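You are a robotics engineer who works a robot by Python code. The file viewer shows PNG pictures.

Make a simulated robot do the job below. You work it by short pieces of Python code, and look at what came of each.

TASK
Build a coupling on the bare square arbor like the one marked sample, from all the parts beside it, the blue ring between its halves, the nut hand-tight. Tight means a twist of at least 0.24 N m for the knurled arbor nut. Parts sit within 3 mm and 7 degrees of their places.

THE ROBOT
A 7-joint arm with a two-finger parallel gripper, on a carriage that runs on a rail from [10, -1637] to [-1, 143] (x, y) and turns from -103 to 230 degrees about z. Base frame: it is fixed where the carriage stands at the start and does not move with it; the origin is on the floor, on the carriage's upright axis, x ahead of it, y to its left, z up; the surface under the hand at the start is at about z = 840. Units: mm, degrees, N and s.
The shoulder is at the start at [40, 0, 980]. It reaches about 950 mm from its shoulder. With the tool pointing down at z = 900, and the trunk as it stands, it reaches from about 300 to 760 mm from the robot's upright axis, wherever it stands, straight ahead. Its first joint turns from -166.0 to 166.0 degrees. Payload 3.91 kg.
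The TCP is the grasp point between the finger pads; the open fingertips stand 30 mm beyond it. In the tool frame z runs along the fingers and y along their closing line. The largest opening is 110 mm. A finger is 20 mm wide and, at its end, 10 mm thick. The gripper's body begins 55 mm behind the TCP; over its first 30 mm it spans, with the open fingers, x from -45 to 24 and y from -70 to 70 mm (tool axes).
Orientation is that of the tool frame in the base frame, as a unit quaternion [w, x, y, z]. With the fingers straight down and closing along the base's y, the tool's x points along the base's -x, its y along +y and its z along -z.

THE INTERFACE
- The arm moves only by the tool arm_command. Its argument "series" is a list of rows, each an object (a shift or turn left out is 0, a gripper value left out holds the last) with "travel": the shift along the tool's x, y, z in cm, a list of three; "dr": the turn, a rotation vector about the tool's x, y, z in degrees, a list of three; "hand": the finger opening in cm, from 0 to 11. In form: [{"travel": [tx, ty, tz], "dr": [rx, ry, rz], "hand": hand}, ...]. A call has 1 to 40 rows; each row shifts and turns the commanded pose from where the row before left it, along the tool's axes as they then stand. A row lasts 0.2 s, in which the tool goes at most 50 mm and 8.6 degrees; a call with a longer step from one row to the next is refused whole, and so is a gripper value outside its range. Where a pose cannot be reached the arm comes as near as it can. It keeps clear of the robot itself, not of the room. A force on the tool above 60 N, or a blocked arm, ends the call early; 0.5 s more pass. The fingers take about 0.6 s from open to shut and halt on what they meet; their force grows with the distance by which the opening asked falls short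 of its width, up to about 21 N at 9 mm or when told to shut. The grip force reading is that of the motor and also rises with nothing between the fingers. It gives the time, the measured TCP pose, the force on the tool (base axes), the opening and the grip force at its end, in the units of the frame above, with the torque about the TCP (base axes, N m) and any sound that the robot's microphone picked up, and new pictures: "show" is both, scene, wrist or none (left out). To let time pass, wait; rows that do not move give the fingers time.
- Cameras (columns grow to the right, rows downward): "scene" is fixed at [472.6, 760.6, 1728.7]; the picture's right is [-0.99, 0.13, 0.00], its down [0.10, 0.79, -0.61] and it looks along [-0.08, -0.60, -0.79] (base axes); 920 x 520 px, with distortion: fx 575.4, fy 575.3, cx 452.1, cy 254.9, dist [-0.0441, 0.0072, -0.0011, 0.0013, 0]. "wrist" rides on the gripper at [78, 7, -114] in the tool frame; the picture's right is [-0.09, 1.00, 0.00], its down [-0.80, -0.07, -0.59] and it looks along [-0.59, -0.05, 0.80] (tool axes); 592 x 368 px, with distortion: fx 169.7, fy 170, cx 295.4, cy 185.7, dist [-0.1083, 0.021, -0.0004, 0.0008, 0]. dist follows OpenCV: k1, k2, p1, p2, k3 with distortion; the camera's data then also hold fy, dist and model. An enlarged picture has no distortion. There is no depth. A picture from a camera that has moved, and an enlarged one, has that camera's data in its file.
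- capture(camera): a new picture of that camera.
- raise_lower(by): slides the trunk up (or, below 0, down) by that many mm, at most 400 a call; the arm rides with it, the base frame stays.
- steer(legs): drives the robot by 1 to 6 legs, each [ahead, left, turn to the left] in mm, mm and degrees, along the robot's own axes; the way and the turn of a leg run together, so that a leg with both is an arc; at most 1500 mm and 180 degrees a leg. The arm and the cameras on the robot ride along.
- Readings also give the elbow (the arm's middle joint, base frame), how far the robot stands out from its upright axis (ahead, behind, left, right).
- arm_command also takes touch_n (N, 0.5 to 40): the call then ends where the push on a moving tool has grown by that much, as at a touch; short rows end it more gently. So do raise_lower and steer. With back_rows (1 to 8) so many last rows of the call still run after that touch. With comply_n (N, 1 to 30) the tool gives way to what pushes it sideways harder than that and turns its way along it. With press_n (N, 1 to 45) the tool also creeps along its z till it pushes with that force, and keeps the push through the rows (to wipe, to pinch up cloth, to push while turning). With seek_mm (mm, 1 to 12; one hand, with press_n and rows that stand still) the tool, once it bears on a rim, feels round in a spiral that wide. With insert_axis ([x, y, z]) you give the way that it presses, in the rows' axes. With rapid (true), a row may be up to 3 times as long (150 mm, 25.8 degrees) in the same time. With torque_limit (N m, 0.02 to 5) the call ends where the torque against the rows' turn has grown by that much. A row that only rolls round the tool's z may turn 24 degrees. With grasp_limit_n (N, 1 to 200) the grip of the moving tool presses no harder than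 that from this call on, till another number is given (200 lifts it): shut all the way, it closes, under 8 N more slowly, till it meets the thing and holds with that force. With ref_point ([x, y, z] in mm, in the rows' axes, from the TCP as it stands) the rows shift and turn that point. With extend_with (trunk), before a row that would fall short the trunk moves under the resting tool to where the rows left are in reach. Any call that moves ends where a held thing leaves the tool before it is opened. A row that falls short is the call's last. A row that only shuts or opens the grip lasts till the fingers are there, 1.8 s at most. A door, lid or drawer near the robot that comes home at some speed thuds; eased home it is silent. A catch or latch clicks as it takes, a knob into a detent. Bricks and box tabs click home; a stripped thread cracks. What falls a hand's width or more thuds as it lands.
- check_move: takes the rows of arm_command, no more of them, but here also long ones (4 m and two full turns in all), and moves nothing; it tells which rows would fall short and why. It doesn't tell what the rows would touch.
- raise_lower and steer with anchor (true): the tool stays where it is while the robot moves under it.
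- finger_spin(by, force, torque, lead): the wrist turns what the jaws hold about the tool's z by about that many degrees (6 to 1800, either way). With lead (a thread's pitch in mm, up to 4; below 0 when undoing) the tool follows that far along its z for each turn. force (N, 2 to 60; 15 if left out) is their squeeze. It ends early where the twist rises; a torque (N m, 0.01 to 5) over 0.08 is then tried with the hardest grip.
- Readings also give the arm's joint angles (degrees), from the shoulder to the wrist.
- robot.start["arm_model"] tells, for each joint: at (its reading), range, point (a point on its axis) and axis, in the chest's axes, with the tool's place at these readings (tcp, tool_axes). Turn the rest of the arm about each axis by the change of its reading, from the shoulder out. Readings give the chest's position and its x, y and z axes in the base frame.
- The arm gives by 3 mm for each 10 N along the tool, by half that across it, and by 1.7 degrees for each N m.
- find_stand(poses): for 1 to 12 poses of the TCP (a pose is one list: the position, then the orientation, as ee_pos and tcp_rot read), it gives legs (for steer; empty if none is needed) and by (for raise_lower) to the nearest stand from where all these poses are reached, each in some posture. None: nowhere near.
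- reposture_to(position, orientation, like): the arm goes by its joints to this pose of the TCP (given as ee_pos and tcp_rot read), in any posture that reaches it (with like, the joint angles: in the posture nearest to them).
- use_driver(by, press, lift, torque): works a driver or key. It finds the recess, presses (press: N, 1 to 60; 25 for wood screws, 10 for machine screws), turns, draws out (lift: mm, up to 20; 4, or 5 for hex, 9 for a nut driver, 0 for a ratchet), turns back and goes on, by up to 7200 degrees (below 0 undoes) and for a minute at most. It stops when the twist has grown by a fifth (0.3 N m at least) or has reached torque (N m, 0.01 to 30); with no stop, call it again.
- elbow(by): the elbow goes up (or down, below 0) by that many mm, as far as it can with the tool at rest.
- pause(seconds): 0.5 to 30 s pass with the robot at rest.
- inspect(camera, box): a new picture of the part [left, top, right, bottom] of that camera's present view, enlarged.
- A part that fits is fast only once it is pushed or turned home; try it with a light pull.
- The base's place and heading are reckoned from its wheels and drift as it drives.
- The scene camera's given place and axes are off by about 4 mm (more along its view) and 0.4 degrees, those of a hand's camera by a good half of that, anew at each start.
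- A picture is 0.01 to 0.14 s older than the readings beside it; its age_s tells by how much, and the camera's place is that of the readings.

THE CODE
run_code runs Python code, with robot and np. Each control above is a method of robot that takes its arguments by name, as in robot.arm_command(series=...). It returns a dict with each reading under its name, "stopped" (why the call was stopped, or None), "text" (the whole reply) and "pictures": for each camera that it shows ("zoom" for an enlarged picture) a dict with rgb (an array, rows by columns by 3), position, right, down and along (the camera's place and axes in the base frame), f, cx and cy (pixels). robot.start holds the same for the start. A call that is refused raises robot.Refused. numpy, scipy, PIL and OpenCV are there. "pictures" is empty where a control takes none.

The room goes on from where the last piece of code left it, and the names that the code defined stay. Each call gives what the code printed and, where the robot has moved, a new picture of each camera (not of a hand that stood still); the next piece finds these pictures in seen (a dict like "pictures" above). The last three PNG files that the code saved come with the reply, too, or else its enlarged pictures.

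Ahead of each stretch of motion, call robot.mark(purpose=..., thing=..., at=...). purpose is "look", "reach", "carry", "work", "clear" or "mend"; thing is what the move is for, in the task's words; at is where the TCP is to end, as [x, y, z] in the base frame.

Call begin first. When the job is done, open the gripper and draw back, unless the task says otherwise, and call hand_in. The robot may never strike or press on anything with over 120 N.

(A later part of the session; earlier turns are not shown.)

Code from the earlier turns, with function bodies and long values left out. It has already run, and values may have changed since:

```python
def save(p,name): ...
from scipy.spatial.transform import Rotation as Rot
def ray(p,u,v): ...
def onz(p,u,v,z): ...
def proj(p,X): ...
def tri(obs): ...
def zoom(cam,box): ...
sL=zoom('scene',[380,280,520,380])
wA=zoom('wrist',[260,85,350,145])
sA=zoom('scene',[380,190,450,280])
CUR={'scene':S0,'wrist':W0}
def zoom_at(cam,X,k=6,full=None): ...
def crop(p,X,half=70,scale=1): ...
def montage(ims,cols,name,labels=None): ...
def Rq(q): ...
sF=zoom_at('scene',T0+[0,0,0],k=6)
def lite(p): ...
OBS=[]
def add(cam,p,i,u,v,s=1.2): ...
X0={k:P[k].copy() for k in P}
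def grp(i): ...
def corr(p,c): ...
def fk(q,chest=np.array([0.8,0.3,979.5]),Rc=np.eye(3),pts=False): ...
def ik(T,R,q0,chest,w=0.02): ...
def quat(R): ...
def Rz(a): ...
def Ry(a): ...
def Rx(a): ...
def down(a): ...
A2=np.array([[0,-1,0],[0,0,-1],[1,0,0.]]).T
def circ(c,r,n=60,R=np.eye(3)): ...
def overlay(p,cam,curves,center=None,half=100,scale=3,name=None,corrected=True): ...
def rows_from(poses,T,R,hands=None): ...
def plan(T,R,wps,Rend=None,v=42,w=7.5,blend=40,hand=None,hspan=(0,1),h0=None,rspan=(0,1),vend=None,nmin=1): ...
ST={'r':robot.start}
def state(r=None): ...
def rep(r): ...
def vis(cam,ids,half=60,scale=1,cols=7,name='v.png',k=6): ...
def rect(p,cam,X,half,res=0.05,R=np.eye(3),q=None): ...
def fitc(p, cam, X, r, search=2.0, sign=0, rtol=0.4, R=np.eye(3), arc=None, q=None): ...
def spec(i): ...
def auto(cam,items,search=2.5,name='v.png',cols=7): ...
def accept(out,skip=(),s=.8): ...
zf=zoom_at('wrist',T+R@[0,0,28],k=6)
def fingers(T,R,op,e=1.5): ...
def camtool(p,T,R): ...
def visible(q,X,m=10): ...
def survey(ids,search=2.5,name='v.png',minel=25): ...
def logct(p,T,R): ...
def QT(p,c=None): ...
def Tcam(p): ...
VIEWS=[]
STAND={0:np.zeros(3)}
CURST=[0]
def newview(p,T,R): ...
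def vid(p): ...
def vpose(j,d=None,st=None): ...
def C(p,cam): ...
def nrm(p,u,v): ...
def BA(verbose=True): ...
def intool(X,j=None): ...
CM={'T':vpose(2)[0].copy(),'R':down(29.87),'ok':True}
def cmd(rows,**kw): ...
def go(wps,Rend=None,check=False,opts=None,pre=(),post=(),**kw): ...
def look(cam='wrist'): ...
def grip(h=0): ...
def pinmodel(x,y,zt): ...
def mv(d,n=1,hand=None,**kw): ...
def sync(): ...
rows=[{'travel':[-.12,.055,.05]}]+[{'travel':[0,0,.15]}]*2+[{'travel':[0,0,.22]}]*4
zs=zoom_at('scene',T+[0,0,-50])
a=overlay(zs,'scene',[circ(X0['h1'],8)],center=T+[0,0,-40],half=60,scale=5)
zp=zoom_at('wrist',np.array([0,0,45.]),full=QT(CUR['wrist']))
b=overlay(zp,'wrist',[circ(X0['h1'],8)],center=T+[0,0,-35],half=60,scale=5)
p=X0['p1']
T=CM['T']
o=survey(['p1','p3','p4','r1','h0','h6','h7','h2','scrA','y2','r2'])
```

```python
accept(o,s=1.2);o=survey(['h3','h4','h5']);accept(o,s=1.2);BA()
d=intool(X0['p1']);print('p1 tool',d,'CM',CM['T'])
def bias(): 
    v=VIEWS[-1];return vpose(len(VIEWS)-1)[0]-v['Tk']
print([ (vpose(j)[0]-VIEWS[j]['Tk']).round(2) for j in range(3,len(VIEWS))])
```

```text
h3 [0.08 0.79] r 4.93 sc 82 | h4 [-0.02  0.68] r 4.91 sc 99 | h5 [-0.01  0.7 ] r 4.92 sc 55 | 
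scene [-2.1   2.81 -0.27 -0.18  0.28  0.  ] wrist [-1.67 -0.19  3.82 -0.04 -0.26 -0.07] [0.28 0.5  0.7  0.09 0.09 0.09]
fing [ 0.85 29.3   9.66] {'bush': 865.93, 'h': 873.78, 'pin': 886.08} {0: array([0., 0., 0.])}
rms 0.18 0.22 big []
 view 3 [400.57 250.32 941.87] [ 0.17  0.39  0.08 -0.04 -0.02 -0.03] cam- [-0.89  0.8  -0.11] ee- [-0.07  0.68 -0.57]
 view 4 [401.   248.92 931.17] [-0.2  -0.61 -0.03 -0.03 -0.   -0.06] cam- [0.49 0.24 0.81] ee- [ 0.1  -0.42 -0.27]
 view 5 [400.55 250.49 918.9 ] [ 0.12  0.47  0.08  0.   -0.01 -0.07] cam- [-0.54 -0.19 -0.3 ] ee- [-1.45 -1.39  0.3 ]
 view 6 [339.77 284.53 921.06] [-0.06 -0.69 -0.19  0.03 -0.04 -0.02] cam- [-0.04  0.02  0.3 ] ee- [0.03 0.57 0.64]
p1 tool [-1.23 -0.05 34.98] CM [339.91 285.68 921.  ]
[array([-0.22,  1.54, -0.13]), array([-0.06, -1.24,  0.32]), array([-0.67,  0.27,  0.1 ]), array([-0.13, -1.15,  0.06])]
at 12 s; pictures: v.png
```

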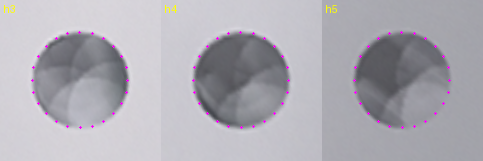

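```python
r=mv([-.6,0,26.5],2)
def pin_in_hand(name='a.png',zt=8.5):
    look();zp=zoom_at('wrist',np.array([0,0,35.]),full=QT(CUR['wrist']));q=QT(zp)
    c,rr,sc=fitc(zp,'wrist',[0,0,zt],3.0,search=2.5,sign=1,q=q,rtol=.2)
    c2,r2,sc2=fitc(zp,'wrist',[c[0],c[1],zt+36],8,search=1.2,arc=(-60,60),q=q,rtol=0)
    print('top',c,round(rr,2),'collar',c2)
    im=overlay(q,'wrist',[circ(c,rr),circ(c2,8)],center=np.array([0,0,30.]),half=110,scale=3,corrected=False)
    if name: im.save(name)
    return c,c2
c,c2=pin_in_hand('a.png')
```

```text
t 13.0 T [338.2 284.8 895.9] yaw 90.00 z [ 0. -0. -1.] F [0.5, 0.4, -0.2] M [-0.01, 0.0, 0.02] op 23.6 gf 0.0 q [-25.8, 16.5, 20.4, 121.0, -8.3, 43.7, -38.5]  
   ["joints allow a turn about the tool's z of: [260.0, -180.0]"]
   read-cmd [-1.71 -1.48  1.4 ] [-0.08 -0.08  0.  ]
top [-0.13 -1.55  8.5 ] 3.12 collar [-0.34 -1.76 44.5 ]
at 13 s; pictures: scene, wrist, a.png
```

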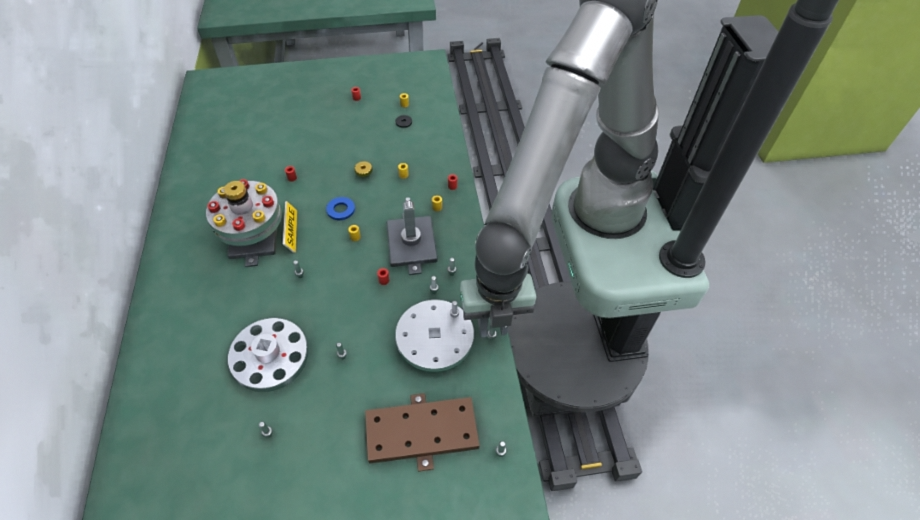

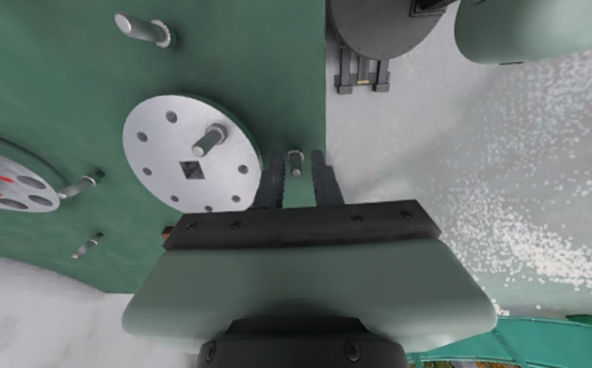

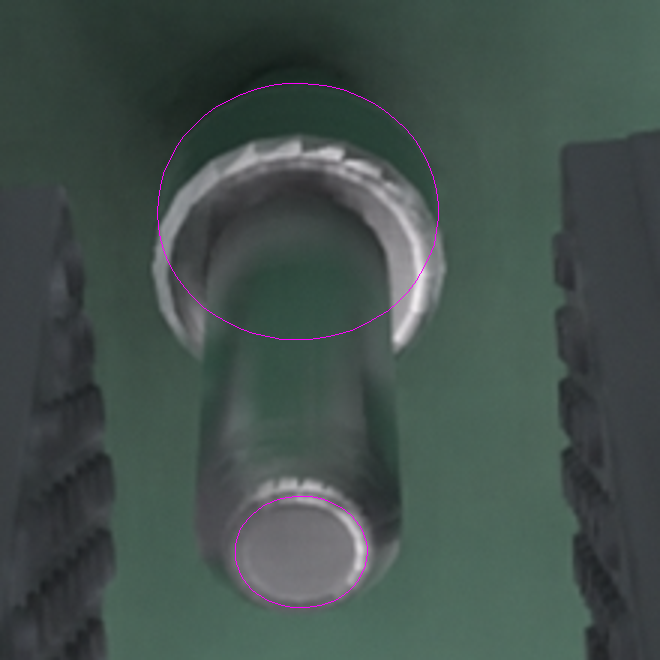

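```python
r=cmd([{'travel':[0,-.13,0]},{'hand':0}])
robot.mark(purpose='carry',thing='pin',at=[406,319,919])
h=X0['h3'];T=CM['T'];print(h)
r=go([[T[0],T[1],946],[h[0],h[1],946],[h[0],h[1],932]],down(90),blend=[12,10],v=25)
c,c2=pin_in_hand('a.png')
o=survey(['p3','p4','r1','h0','h6','h7','h2','h5','h4','p6'])
```

```text
t 13.6 T [341.2 286.5 894.9] yaw 90.00 z [ 0. -0. -1.] F [-0.4, -0.4, -0.1] M [-0.01, 0.02, 0.0] op 9.0 gf 21.3 q [-25.7, 16.8, 20.4, 120.7, -8.4, 43.8, -38.6]  
   ["joints allow a turn about the tool's z of: [270.0, -180.0]"]
   read-cmd [-0.01  0.22  0.4 ] [-0.08 -0.08  0.  ]
[406.01 319.35 873.78]
t 15.7 T [406.3 318.7 933.2] yaw 90.00 z [ 0. -0. -1.] F [-0.2, 0.4, -0.2] M [0.0, 0.0, 0.01] op 8.9 gf 20.6 q [-25.0, 22.3, 19.8, 104.8, -9.2, 54.4, -41.1]  
   ["joints allow a turn about the tool's z of: [270.0, -170.0]"]
   read-cmd [ 0.29 -0.65  1.2 ] [-0.08 -0.08  0.  ]
top [ 1.23 -0.29  8.5 ] 3.37 collar [ 0.29 -0.2  44.5 ]
h0 [-0.66  0.46] r 4.88 sc 173 | h6 [-0.97  0.2 ] r 4.92 sc 68 | h7 [-0.8   0.38] r 4.89 sc 97 | h2 [-0.38  0.13] r 4.90 sc 71 | h5 [-0.87  0.02] r 4.91 sc 69 | h4 [-0.65 -0.08] r 4.91 sc 57 | p6 [-1.31  0.14] r 3.83 sc 88 |
at 16 s; pictures: scene, wrist, a.png, v.png
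```

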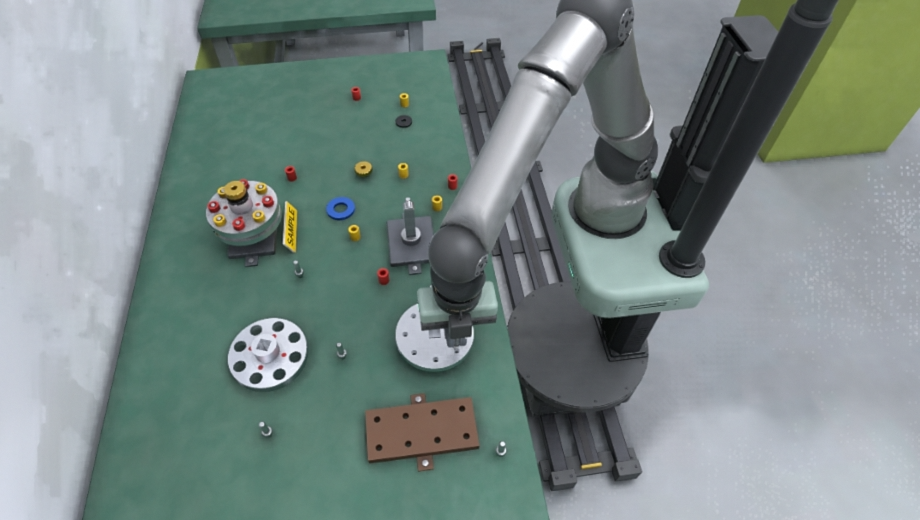

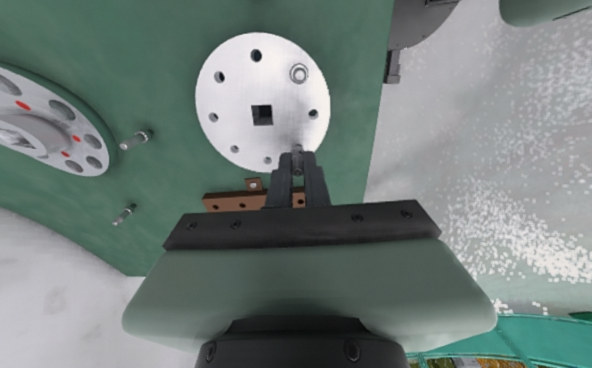

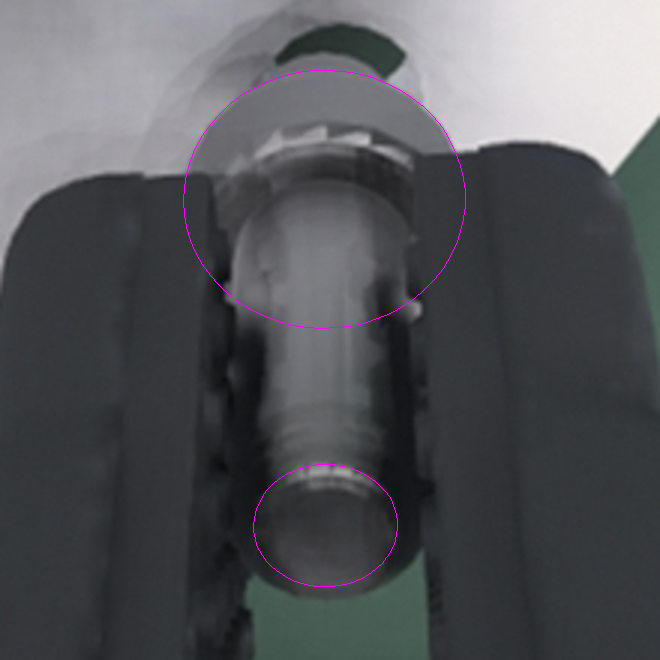

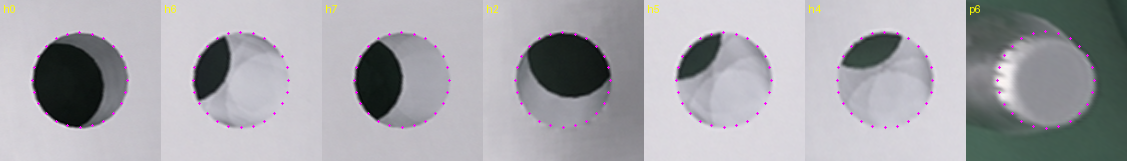

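```python
accept(o,skip=('p6',),s=1.2);BA()
d=intool(X0['h3']);print('hole tool',d)
q=C(CUR['wrist'],'wrist');zz=zoom_at('wrist',X0['h3'],full=q)
overlay(zz,'wrist',[circ(X0['h3'],4.9)],center=X0['h3'],half=60,scale=5,name='a.png');
```

```text
scene [-1.76  3.08 -0.3  -0.17  0.26 -0.01] wrist [-1.68 -0.12  3.74 -0.02 -0.25 -0.09] [0.27 0.5  0.69 0.09 0.09 0.09]
fing [ 0.86 29.3   9.67] {'bush': 865.9, 'h': 873.71, 'pin': 886.06} {0: array([0., 0., 0.])}
rms 0.19 0.22 big []
 view 4 [400.92 248.98 931.09] [-0.28 -0.55 -0.11 -0.03  0.   -0.05] cam- [0.57 0.17 0.89] ee- [ 0.18 -0.48 -0.19]
 view 5 [400.46 250.55 918.82] [ 0.03  0.53  0.01  0.01 -0.   -0.07] cam- [-0.45 -0.25 -0.23] ee- [-1.36 -1.45  0.38]
 view 6 [339.66 284.59 920.96] [-0.17 -0.63 -0.29  0.03 -0.02 -0.02] cam- [ 0.07 -0.04  0.4 ] ee- [0.14 0.51 0.74]
 view 8 [406.83 318.95 933.37] [ 0.36 -0.23  0.46 -0.02 -0.03 -0.  ] cam- [0.5  0.26 0.87] ee- [-0.53 -0.25 -0.17]
hole tool [-0.49  1.   59.66]
at 16 s; pictures: a.png
```

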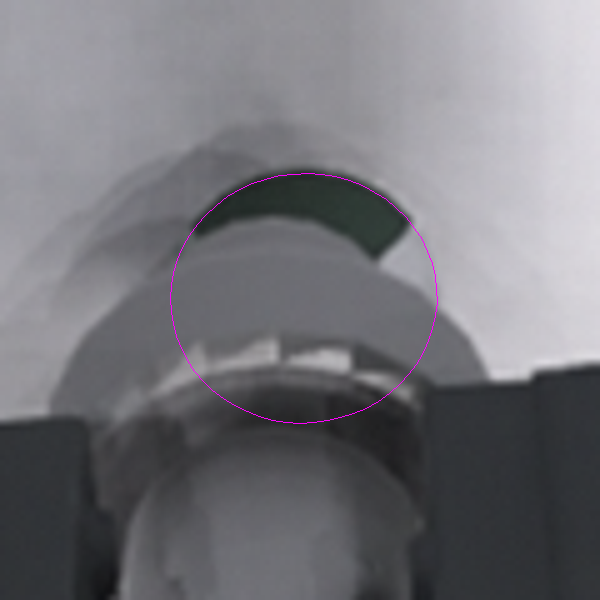

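```python
rows=[{'travel':[-.1,.09,.08]}]+[{'travel':[0,0,.15]}]*3+[{'travel':[0,0,.21]}]*4
r=cmd(rows,touch_n=3)
c,c2=pin_in_hand('a.png')
o=survey(['h0','h6','h7','h2','h5','h4'])
```

```text
t 17.8 T [405.8 320.5 919.9] yaw 90.00 z [ 0. -0. -1.] F [0.5, 0.6, -0.4] M [0.0, 0.01, -0.03] op 8.9 gf 20.8 q [-25.4, 23.4, 19.6, 105.8, -9.7, 52.4, -40.5]  
   ["joints allow a turn about the tool's z of: [270.0, -170.0]"]
   read-cmd [0.69 0.15 1.6 ] [-0.08 -0.08  0.  ]
top [ 1.2  -0.25  8.5 ] 3.36 collar [ 0.33 -0.19 44.5 ]
h0 [-0.24  0.02] r 4.89 sc 156 | h6 [-0.49 -0.09] r 4.93 sc 66 | h7 [-0.46  0.03] r 4.92 sc 99 | h2 [-0.16 -0.25] r 4.91 sc 54 | h5 [-0.56 -0.35] r 4.91 sc 64 | h4 [-0.41 -0.41] r 4.92 sc 62 |
at 18 s; pictures: scene, wrist, a.png, v.png
```

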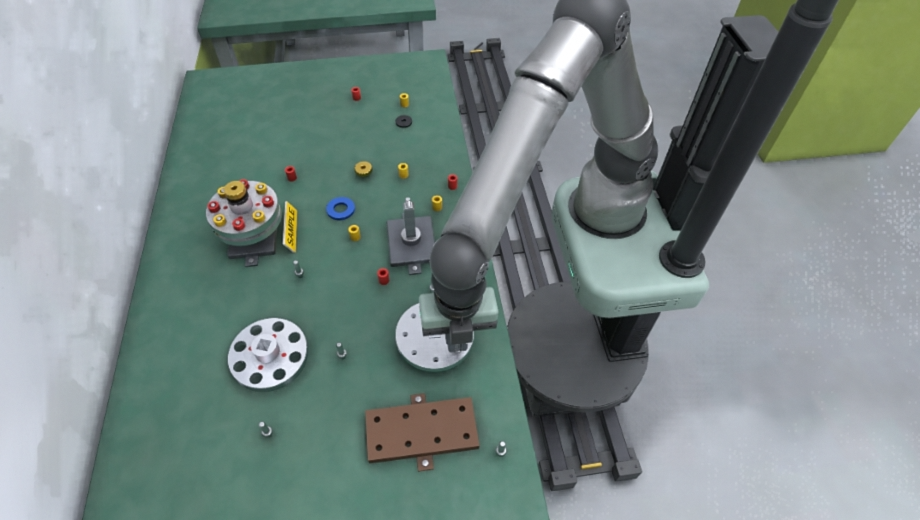

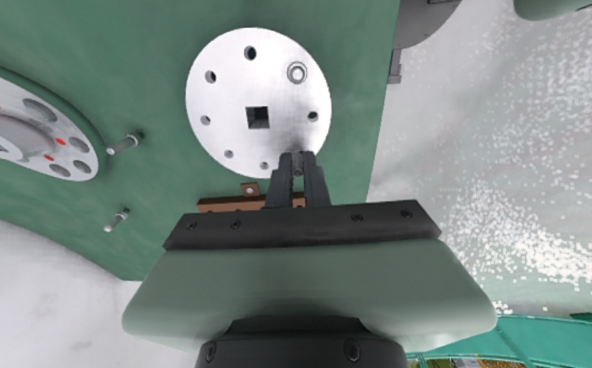

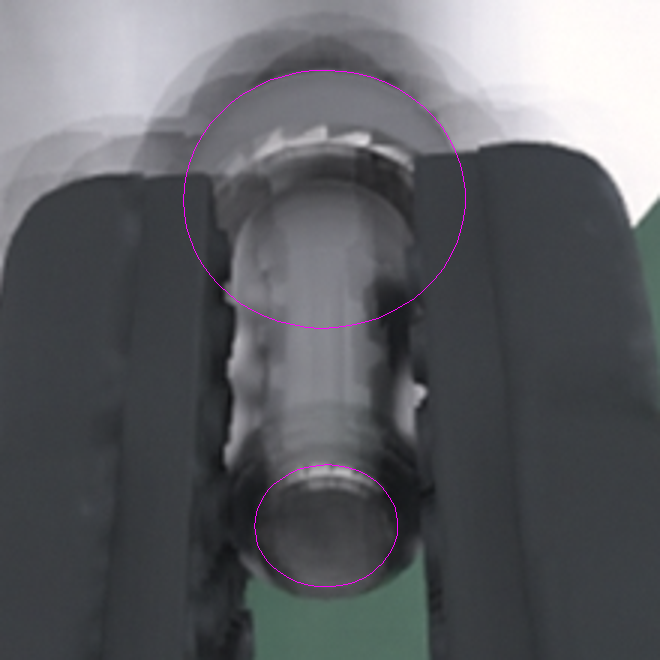

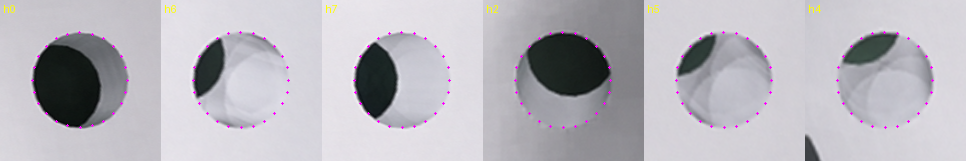

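```python
accept(o,s=1.2)
robot.mark(purpose='clear',thing='pin',at=[395,315,985])
grip(24);T=CM['T']
r=go([[T[0],T[1],955],[392,315,990]],down(90),blend=15,v=30)
o=survey(['h0','h6','h7','h2','h5','h4','p3','p4','r1','p6','p7','scrA'],minel=30)
```

```text
t 18.3 T [405.8 320.5 919.8] yaw 90.00 z [ 0. -0. -1.] F [-0.2, 0.0, 0.4] M [0.02, 0.0, 0.0] op 24.0 gf 0.0 q [-25.4, 23.4, 19.7, 105.8, -9.7, 52.4, -40.5]  
   ['mean force: [0.01, 0.2, 0.17]', "joints allow a turn about the tool's z of: [270.0, -170.0]"]
   read-cmd [0.69 0.15 1.5 ] [-0.08 -0.08  0.  ]
t 19.6 T [391.  314.6 992. ] yaw 90.00 z [ 0. -0. -1.] F [-0.5, 0.1, 0.4] M [-0.03, -0.02, 0.03] op 24.0 gf 0.0 q [-24.1, 16.3, 21.2, 103.2, -6.7, 61.6, -42.2]  
   ["joints allow a turn about the tool's z of: [230.0, -180.0]"]
   read-cmd [-1.  -0.4  2. ] [-0.08 -0.08  0.  ]
h0 [ 0.46 -0.25] r 4.88 sc 177 | h6 [ 0.24 -0.37] r 4.91 sc 87 | h7 [ 0.31 -0.25] r 4.89 sc 110 | h2 [ 0.53 -0.46] r 4.89 sc 97 | h5 [ 0.18 -0.42] r 4.90 sc 78 | h4 [ 0.28 -0.61] r 4.89 sc 83 | p6 [ 0.05 -0.41] r 3.76 sc 98 | p7 [-0.79 -1.09] r 3.97 sc 70 |
at 20 s; pictures: scene, wrist, v.png
```

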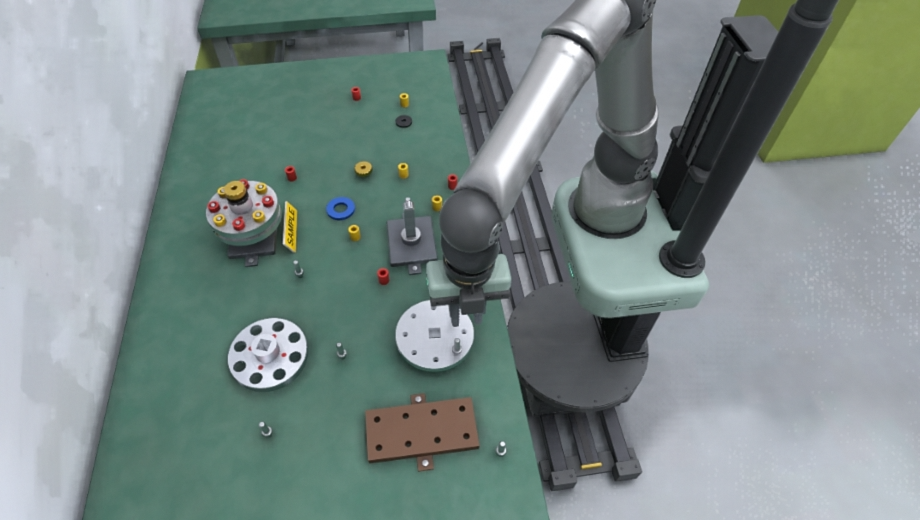

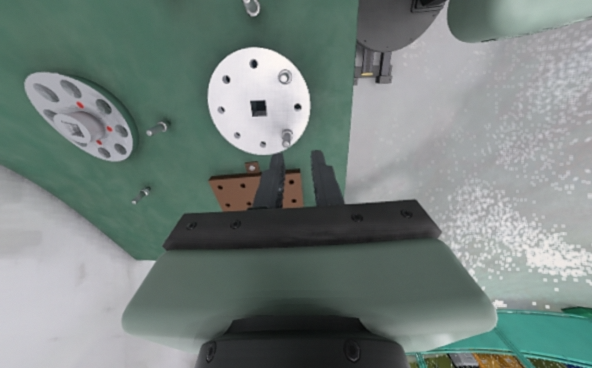

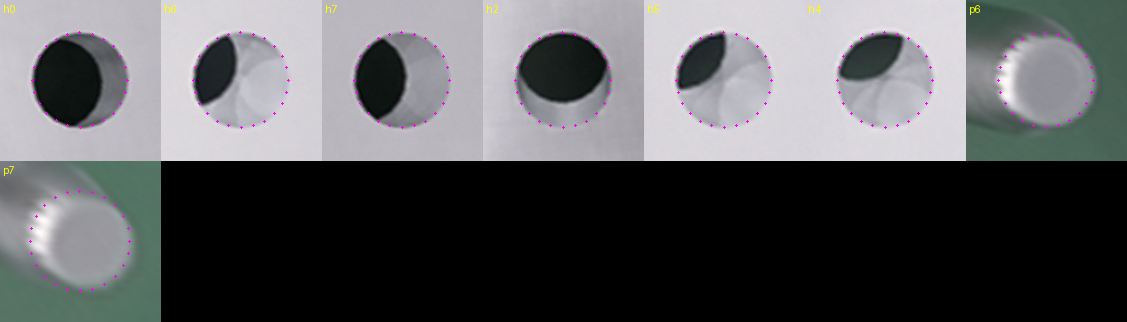

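```python
accept(o,skip=('p6','p7'),s=1.2);BA()
hh=np.array([X0[f'h{i}'] for i in range(8)]);cL=hh.mean(0);print(cL)
def sq(c,w,yaw=0): return np.array(c)+np.array([[1,1,0],[-1,1,0],[-1,-1,0],[1,-1,0],[1,1,0]])*w/2@Rz(yaw).T
W=CUR['wrist'];qw=C(W,'wrist')
zL=zoom_at('wrist',cL,k=3,full=qw)
a=overlay(sL,'scene',[circ(cL,65),circ(cL-[0,0,12],65),sq(cL,20.6,-4.3),circ(X0['h4']-[0,0,12],4.9)],center=cL,half=220,scale=2,name='a.png')
ar=X0['arb'];print(ar);zz=lambda z:np.r_[ar[:2],z]
cur=[circ(ar,4),sq(zz(950),14),sq(zz(943),20),sq(zz(866),20),circ(zz(866),18.5),circ(zz(851),18.5)]
a=overlay(sA,'scene',cur,center=zz(905),half=160,scale=2);b=overlay(wA,'wrist',cur,center=zz(905),half=80,scale=4)
montage([a,b],2,'b.png')
ze=zoom_at('wrist',np.array([314,260,839.]),full=qw,k=4);print([ (x,proj(C(ze,'wrist'),[x,260,839])[0]) for x in (310,314,318)])
overlay(ze,'wrist',[np.array([[x,200,839],[x,330,839]]) for x in (305,315)],scale=1,name='c.png');
```

```text
scene [-1.72  3.3   0.01 -0.15  0.26 -0.01] wrist [-1.65 -0.07  3.75 -0.   -0.26 -0.08] [0.27 0.49 0.69 0.08 0.09 0.09]
fing [ 0.86 29.3   9.67] {'bush': 865.88, 'h': 873.63, 'pin': 886.02} {0: array([0., 0., 0.])}
rms 0.21 0.22 big []
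 view 6 [339.7  284.54 920.86] [-0.14 -0.68 -0.39  0.02 -0.01 -0.01] cam- [0.04 0.01 0.5 ] ee- [0.1  0.56 0.84]
 view 8 [406.85 318.88 933.21] [ 0.39 -0.3   0.3  -0.02 -0.02  0.01] cam- [0.48 0.32 1.02] ee- [-0.55 -0.18 -0.01]
 view 9 [405.3  320.09 919.17] [ 0.25  0.01  0.32 -0.01 -0.02 -0.03] cam- [-0.85 -0.72 -0.12] ee- [0.5  0.41 0.73]
 view 10 [391.42 315.02 990.92] [-0.36  0.26  0.17  0.01  0.01 -0.03] cam- [ 0.52 -0.55  0.25] ee- [-0.42 -0.42  1.08]
[438.43 281.41 873.63]
[459.47  56.35 965.98]
[(310, array([289.3 , 203.16])), (314, array([278.86, 204.26])), (318, array([268.43, 205.35]))]
at 20 s; pictures: a.png, b.png, c.png
```

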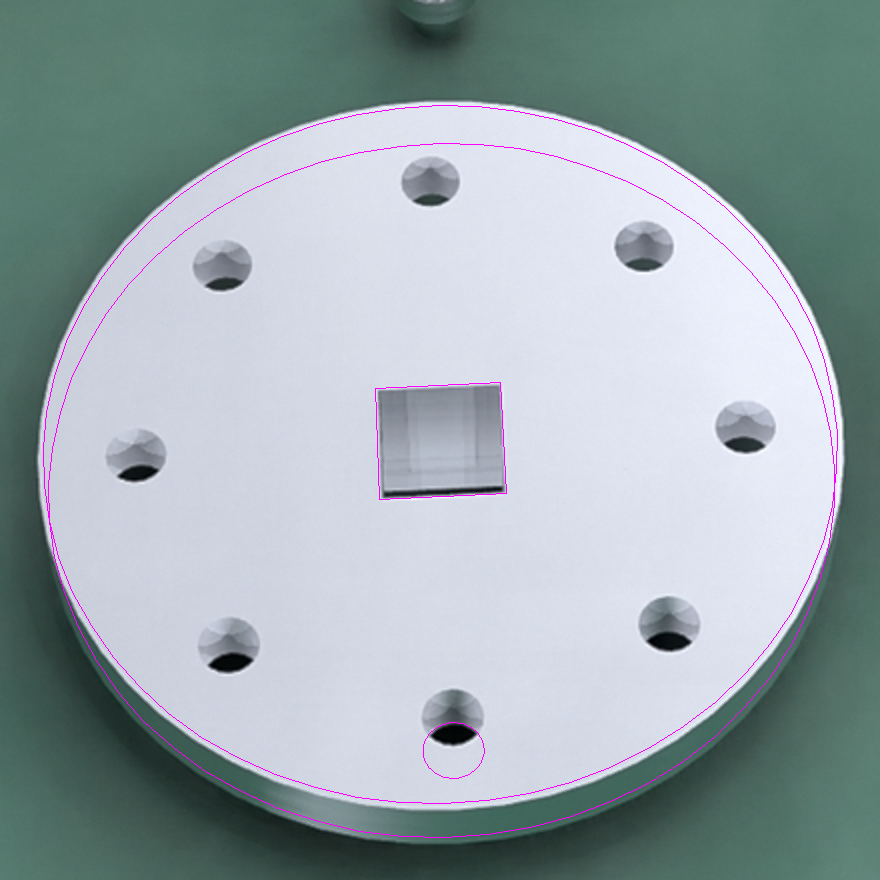

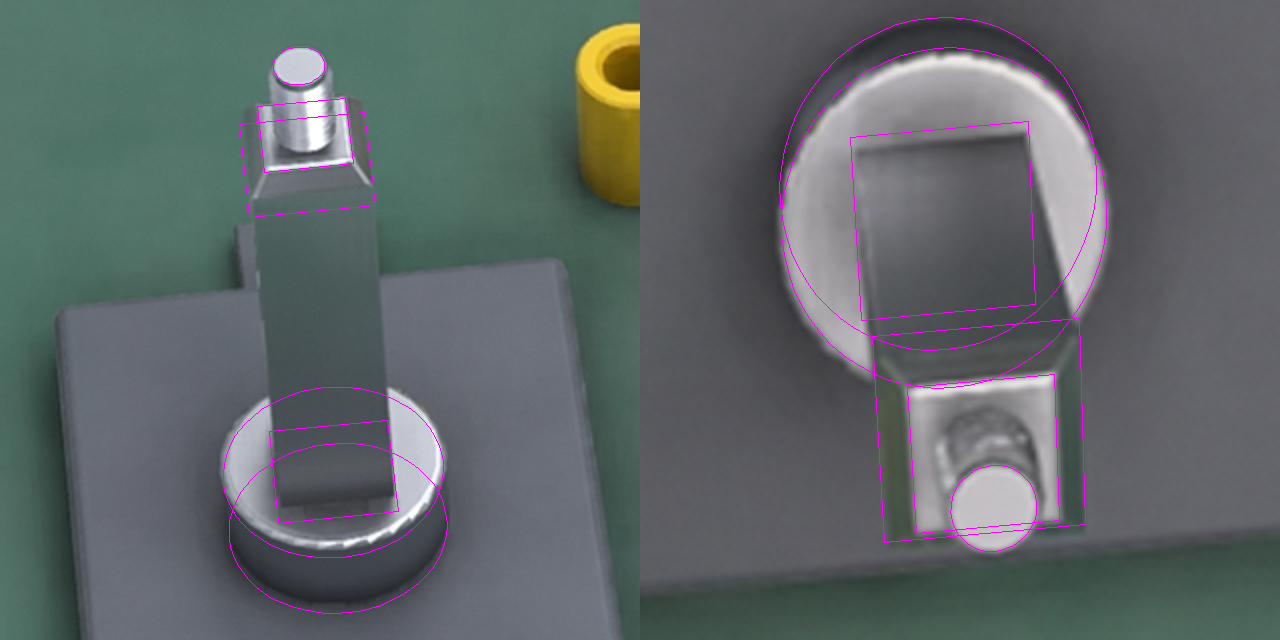

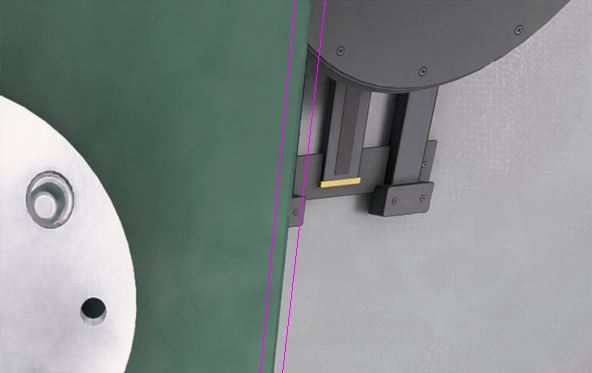

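```python
def onplane(q,u,v,ax,val):
    o,d=ray(q,u,v);return o+d*(val-o[ax])/d[ax]
q=QT(zf)
for uv in [(780,260),(880,255),(925,300),(955,430),(1030,437),(1075,590),(1140,745),(420,291),(310,305),(262,420),(255,480),(175,510),(140,640),(110,740)]:
    print(uv,onplane(q,uv[0]/2,uv[1]/2,0,9.7))
qs=C(sF,'scene');Tv,Rv=vpose(0);qt=dict(qs);qt['position']=Rv.T@(qs['position']-Tv)
for k in('right','down','along'): qt[k]=Rv.T@qs[k]
for nm,uv,y in [('rail',(370,178),55),('rail',(569,165),55),('railtop',(367,105),55),('carrier',(420,261),70),('carrier',(529,252),70),('carrier top',(529,210),70),('carrier',(420,261),73),('carrier',(529,252),73),('rack',(421,213),70),('step',(440,415),71)]:
    print(nm,onplane(qt,*uv,1,y))
look('wrist');zw=zoom('wrist',[150,130,450,260])
zs=zoom_at('scene',CM['T']+[0,0,50],full=look('scene'))
```

```text
(780, 260) [ 9.7  13.84 29.43]
(880, 255) [ 9.7  21.33 28.91]
(925, 300) [ 9.7  23.63 20.87]
(955, 430) [ 9.7  23.03  2.1 ]
(1030, 437) [ 9.7  27.55  0.52]
(1075, 590) [  9.7   27.04 -16.8 ]
(1140, 745) [  9.7   27.58 -30.98]
(420, 291) [  9.7  -13.66  29.04]
(310, 305) [  9.7  -22.07  28.13]
(262, 420) [  9.7  -23.43  10.54]
(255, 480) [  9.7  -22.81   2.41]
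(175, 510) [  9.7  -27.65  -0.66]
(140, 640) [  9.7  -27.28 -15.2 ]
(110, 740) [  9.7  -27.22 -24.7 ]
rail [-22.55  55.   -55.59]
rail [ 22.7   55.   -55.18]
railtop [-22.3   55.   -73.94]
carrier [-13.17  70.   -43.42]
carrier [ 11.64  70.   -43.63]
carrier top [ 11.78  70.   -54.53]
carrier [-13.38  73.   -45.53]
carrier [ 11.31  73.   -45.73]
rack [-12.47  70.   -55.82]
step [-10.12  71.    -1.63]
at 20 s; pictures: 222_zoom.png, 224_zoom.png
```

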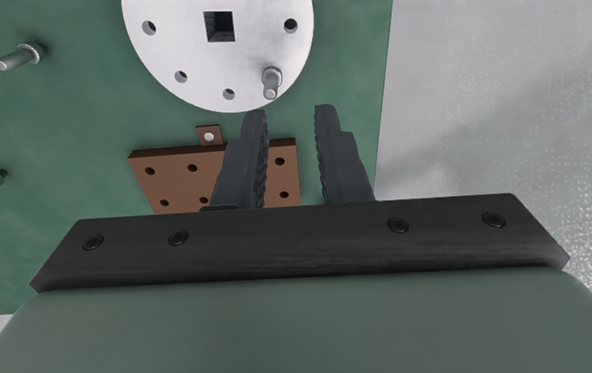

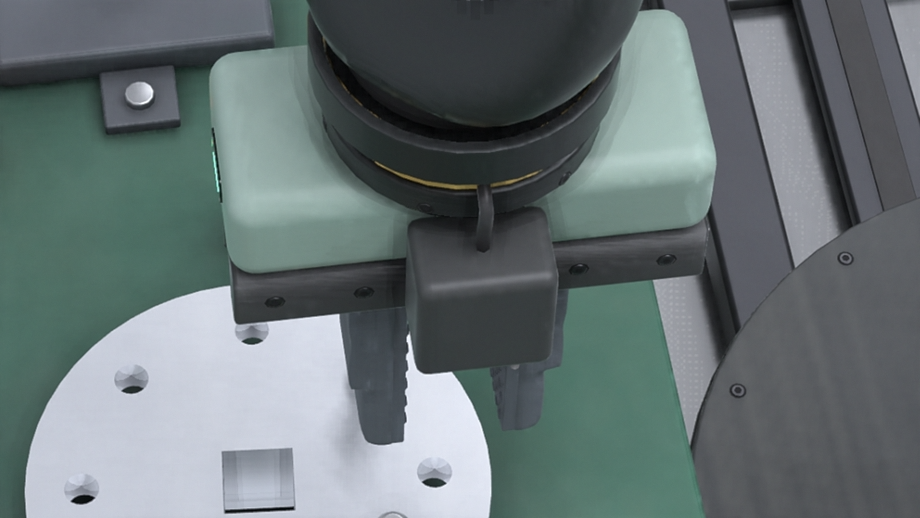

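```python
q=np.array(ST['r']['joint angles']);ch=np.array([1.5,-260,979.5]);q,e=ik(CM['T'],CM['R'],q,ch);print(q,e)
poses,_=plan(CM['T'],CM['R'],[[330,281,950],[325,281,868]],A2,rspan=(0,.75))
for t,r_ in poses: q,e=ik(t,r_,q,ch);print(t,q.round(0),round(e,1))
for t in ([363,281,868],[363,281,1003],[384,56,1003],[384,56,900],[345,56,900]): q,e=ik(np.array(t,float),A2,q,ch);print(t,q.round(0),round(e,1))
```

```text
[-51.63  49.76  17.07  47.89 -13.03  83.78 -25.71] 0.02142994018484775
[390.56 314.21 989.07] [-52.  49.  17.  50. -14.  82. -25.] 0.0
[386.23 311.84 986.28] [-53.  46.  15.  55. -16.  77. -23.] 0.0
[379.02 307.88 981.62] [-56.  42.  13.  63. -21.  71. -18.] 0.0
[371.8  303.92 976.97] [-60.  39.  10.  70. -27.  65. -13.] 0.0
[364.59 299.97 972.32] [-64.  37.   6.  76. -34.  61.  -6.] 0.0
[357.41 296.04 967.58] [-69.  36.   3.  81. -41.  58.   2.] 0.0
[350.65 292.37 962.1 ] [-73.  35.  -1.  86. -49.  56.  10.] 0.0
[344.49 289.07 955.75] [-78.  36.  -5.  89. -57.  56.  19.] 0.0
[339.15 286.28 948.48] [-83.  37.  -8.  92. -65.  57.  28.] 0.0
[334.75 284.05 940.43] [-87.  39. -11.  95. -72.  59.  36.] 0.0
[331.43 282.45 931.73] [-90.  42. -14.  96. -77.  62.  43.] 0.0
[329.13 281.46 922.63] [-93.  46. -16.  97. -82.  66.  50.] 0.0
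[327.82 281.04 913.28] [-95.  50. -18.  96. -85.  70.  55.] 0.0
[327.19 281.   903.85] [-96.  53. -20.  96. -87.  73.  58.] 0.0
[326.61 281.   894.42] [-96.  55. -20.  96. -87.  73.  59.] 0.0
[326.04 281.   884.98] [-96.  56. -19.  95. -87.  73.  60.] 0.0
[325.46 281.   875.55] [-96.  57. -19.  95. -86.  74.  60.] 0.0
[325.12 281.   869.89] [-96.  58. -19.  95. -86.  74.  61.] 0.0
[325. 281. 868.] [-96.  58. -19.  95. -86.  74.  61.] 0.0
[363, 281, 868] [-93.  59. -21.  93. -89.  71.  61.] 0.0
[363, 281, 1003] [-94.  44. -22.  95. -89.  70.  48.] 0.0
[384, 56, 1003] [ -91.   23.  -28.  136. -109.   72.   73.] 0.0
[384, 56, 900] [ -88.   41.  -23.  135. -109.   74.   89.] 0.0
[345, 56, 900] [ -92.   40.  -21.  137. -104.   76.   89.] 0.0
at 20 s; pictures: none, as the robot has not moved
```

```python
robot.mark(purpose='reach',thing='lower coupling half',at=[363,281,868])
r=robot.steer(legs=[[1.5,-260,0]],anchor=True);ST['r']=r;rep(r);print(r['text'])
Te,Re=state();print(Te-CM['T'],np.degrees(Rot.from_matrix(Re@CM['R'].T).as_rotvec()))
```

```text
t 25.4 T [390.7 314.8 991.8] yaw 90.08 z [ 0. -0. -1.] F [1.0, 0.2, -0.3] M [0.01, 0.0, -0.01] op 24.0 gf 0.0 q [-50.3, 50.2, 20.7, 47.6, -15.9, 84.3, -24.5]  
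clock: 25.4
ee_pos: [390.7, 314.8, 991.8]
tcp_rot: [0.0, 0.708, -0.707, 0.001]
contact_force: [1.0, 0.2, -0.3]
moment: [0.01, 0.0, -0.01]
opening: 24.0
gripper_force: 0.0
joint angles: [-50.3, 50.2, 20.7, 47.6, -15.9, 84.3, -24.5]
elbow: [232.5, -11.6, 1196.3]
trunk travel left (down, up): [-425.0, 165.0]
robot x, y, heading: [2.4, -261.4, 0.1]
stands out: [446.0, 209.0, 627.0, 1585.0]
chest position: [1.1, -262.6, 981.0]
chest axes: [[1.0, 0.0024, 0.0], [-0.0024, 1.0, -0.0002], [0.0, 0.0002, 1.0]]
[-1.3 -0.2  1.8] [-0.08 -0.08  0.08]
at 25 s; pictures: scene, wrist
```

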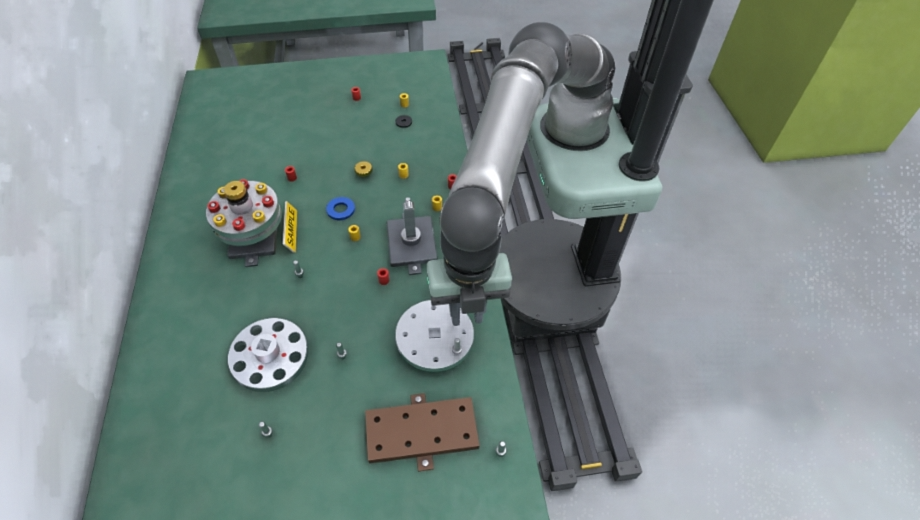

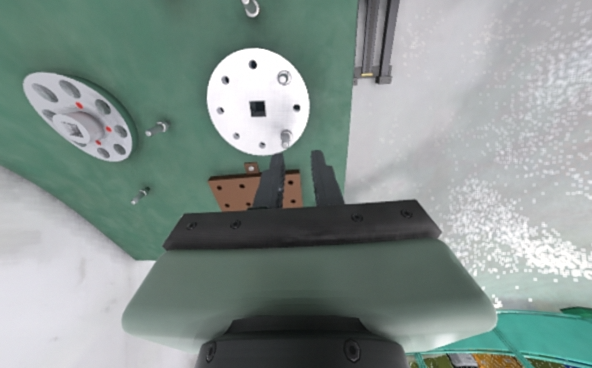

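```python
CURST[0]=1;STAND[1]=np.zeros(3);CM['ok']=False
o=survey(['h0','h6','h7','h2','h5','h4'],search=4);accept(o,s=1.2);BA()
v=VIEWS[-1];print('cam-derived',v['Tc'],'ee',v['Te'],'old cmd',CM['T'])
CM['T']=.5*(v['Tc']+v['Te']);CM['ok']=True
def W2R(X):
    s=STAND[CURST[0]];piv=np.array([450,100,0.]);return Rz(-s[2])@(np.array(X,float)-piv-[s[0],s[1],0])+piv
print(W2R(cL))
go([W2R([333,281.4,950]),W2R([328,281.4,868.3])],A2,rspan=(0,.75),hand=18,check=True)
```

```text
h0 [-0.18  0.29] r 4.89 sc 174 | h6 [-0.18  0.31] r 4.92 sc 94 | h7 [-0.18  0.33] r 4.91 sc 110 | h2 [-0.16  0.31] r 4.90 sc 98 | h5 [-0.27  0.27] r 4.91 sc 84 | h4 [-0.15  0.3 ] r 4.91 sc 79 | 
scene [-1.71  3.31  0.03 -0.15  0.26 -0.01] wrist [-1.65 -0.07  3.75 -0.   -0.26 -0.08] [0.27 0.49 0.69 0.08 0.09 0.09]
fing [ 0.86 29.3   9.67] {'bush': 865.88, 'h': 873.63, 'pin': 886.02} {0: array([0., 0., 0.]), 1: array([ 0.15, -0.3 , -0.  ])}
rms 0.21 0.22 big []
 view 8 [406.85 318.88 933.21] [ 0.39 -0.3   0.3  -0.02 -0.02  0.01] cam- [0.48 0.32 1.03] ee- [-0.55 -0.18 -0.01]
 view 9 [405.3  320.09 919.16] [ 0.25  0.01  0.32 -0.01 -0.02 -0.03] cam- [-0.85 -0.72 -0.11] ee- [0.5  0.41 0.74]
 view 10 [391.42 315.02 990.91] [-0.36  0.26  0.16  0.01  0.01 -0.03] cam- [ 0.52 -0.55  0.25] ee- [-0.42 -0.42  1.09]
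 view 11 [390.06 314.35 990.74] [ 0.   -0.    0.02  0.   -0.   -0.  ] cam- [-0.54 -0.1  -0.74] ee- [0.81 0.16 1.06]
cam-derived [389.35 314.55 989.99] ee [390.7 314.8 991.8] old cmd [392. 315. 990.]
[438.26 281.71 873.63]
19 every row is in reach
at 25 s; pictures: scene, wrist, v.png
```

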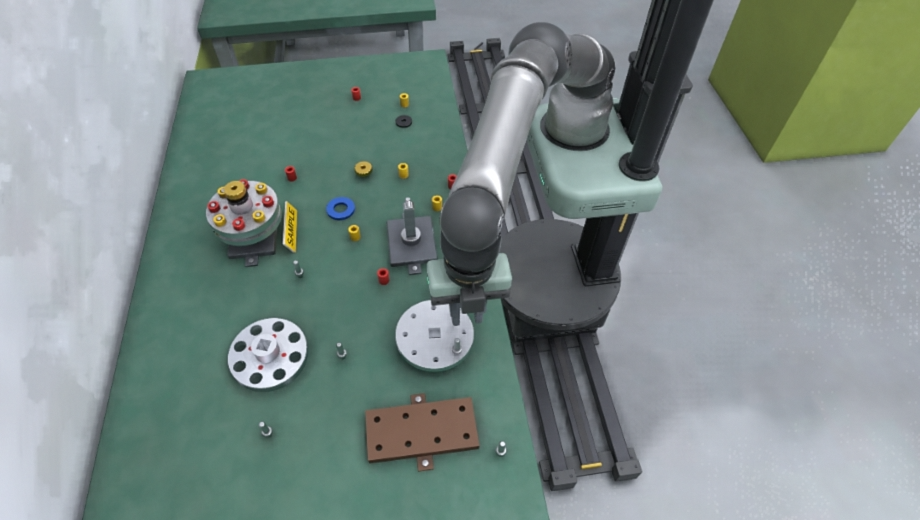

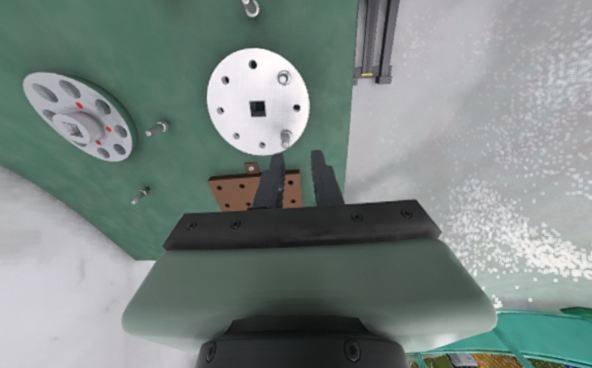

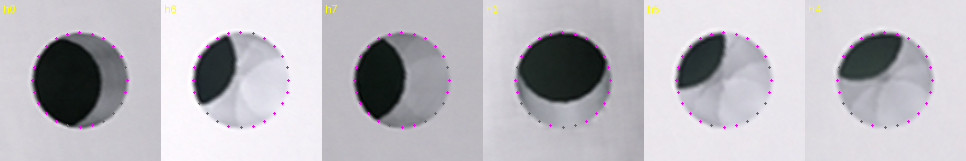

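```python
r=go([W2R([331,281.4,950]),W2R([324,281.4,874])],A2,rspan=(0,.75),hand=18)
look();look('scene');T,R=vpose(len(VIEWS)-1);print(T,R)
def fingerbox(T,R,op):
    L=[]
    for s in(1,-1):
        for x in(9.7,-9.7):
            L.append(np.array([T+R@[x,s*(op/2+a),b] for a,b in[(.85,-43),(.85,29.3),(8,29.3),(10.4,22),(10.2,1),(14.7,0),(14.7,-43)]]))
    return L
mods=[circ(cL,66),circ(cL-[0,0,12],66),np.array([[310.5,150,839.7],[310.5,400,839.7]])]
zw=zoom_at('wrist',T+R@[0,0,35],full=C(CUR['wrist'],'wrist'),k=4)
overlay(zw,'wrist',mods+fingerbox(T,R,18),scale=2,name='a.png')
zs=zoom_at('scene',T+R@[0,0,10],full=C(CUR['scene'],'scene'))
overlay(zs,'scene',mods+fingerbox(T,R,18),scale=1,name='b.png');
```

```text
t 29.6 T [324.9 280.6 874.4] yaw 90.23 z [1. 0. 0.] F [0.1, 0.1, -0.1] M [-0.01, -0.02, 0.0] op 17.7 gf 0.1 q [-93.9, 56.6, -16.9, 94.7, -88.2, 75.1, 60.5]  
   ["joints allow a turn about the tool's z of: [110.0, -230.0]"]
   read-cmd [ 1.07 -1.09  0.4 ] [-0.23 -0.23  0.23]
[324.57 280.81 874.39] [[ 0.  0.  1.]
 [-1. -0.  0.]
 [ 0. -1.  0.]]
at 30 s; pictures: scene, wrist, a.png, b.png
```

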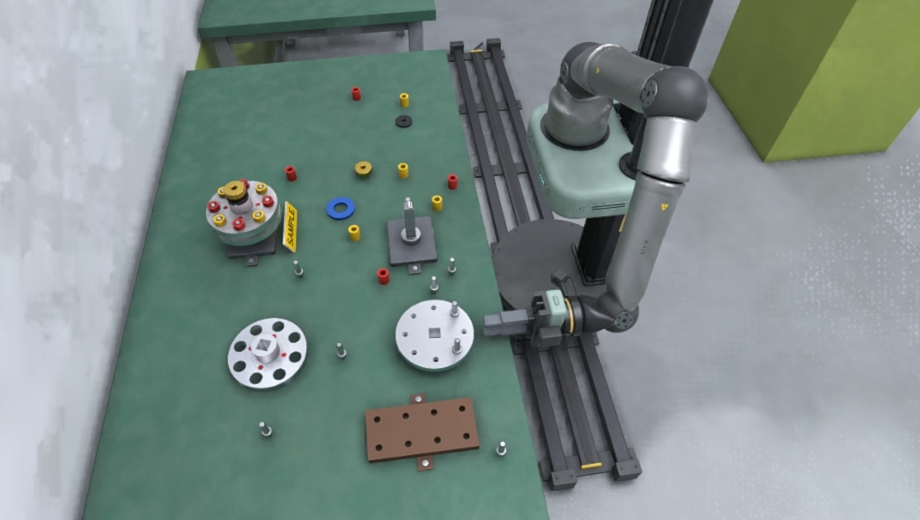

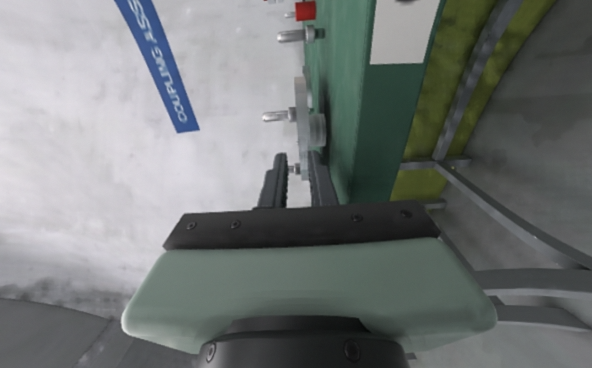

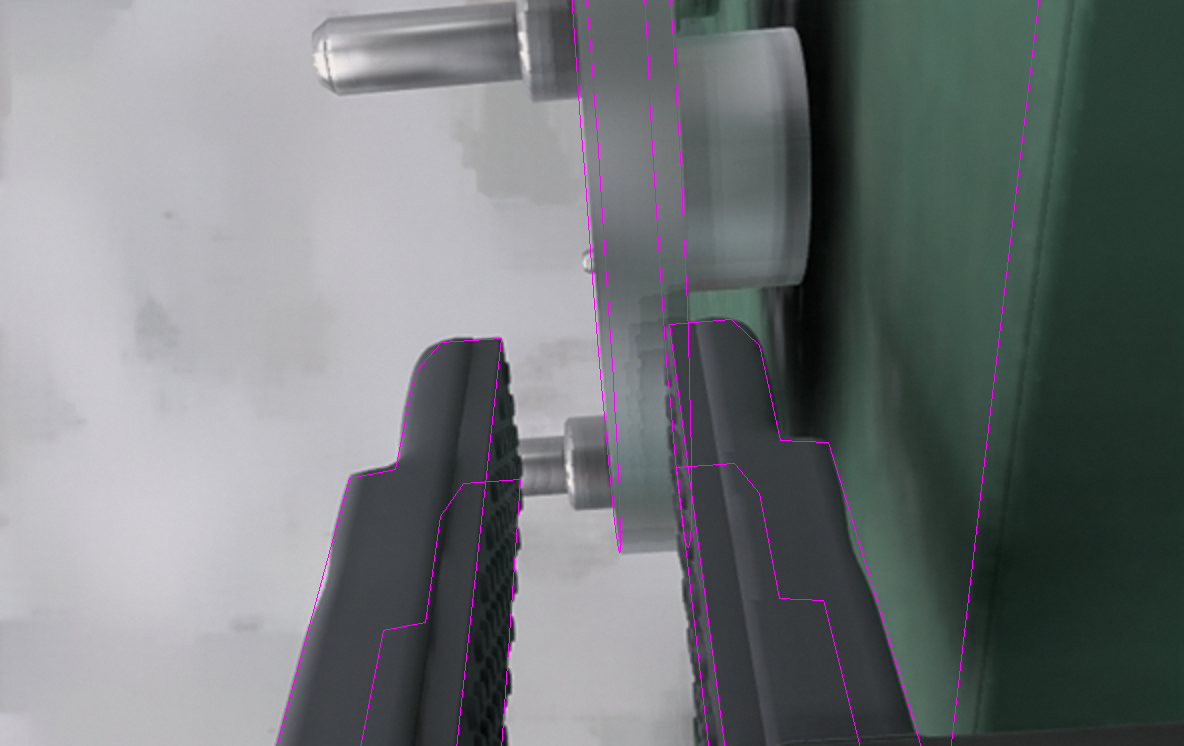

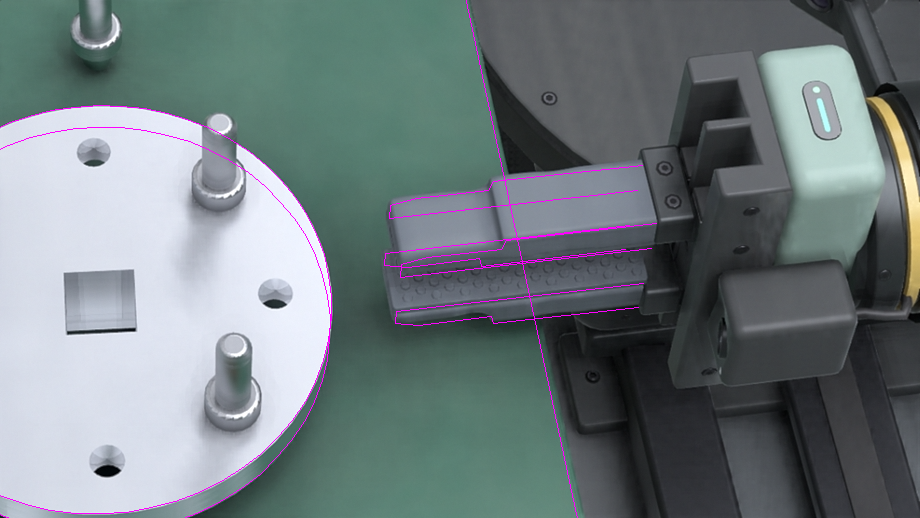

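```python
z1=zoom('wrist',[340,0,470,80]);z2=zoom('wrist',[100,0,340,150])
```

```text
at 30 s; pictures: 242_zoom.png, 243_zoom.png
```

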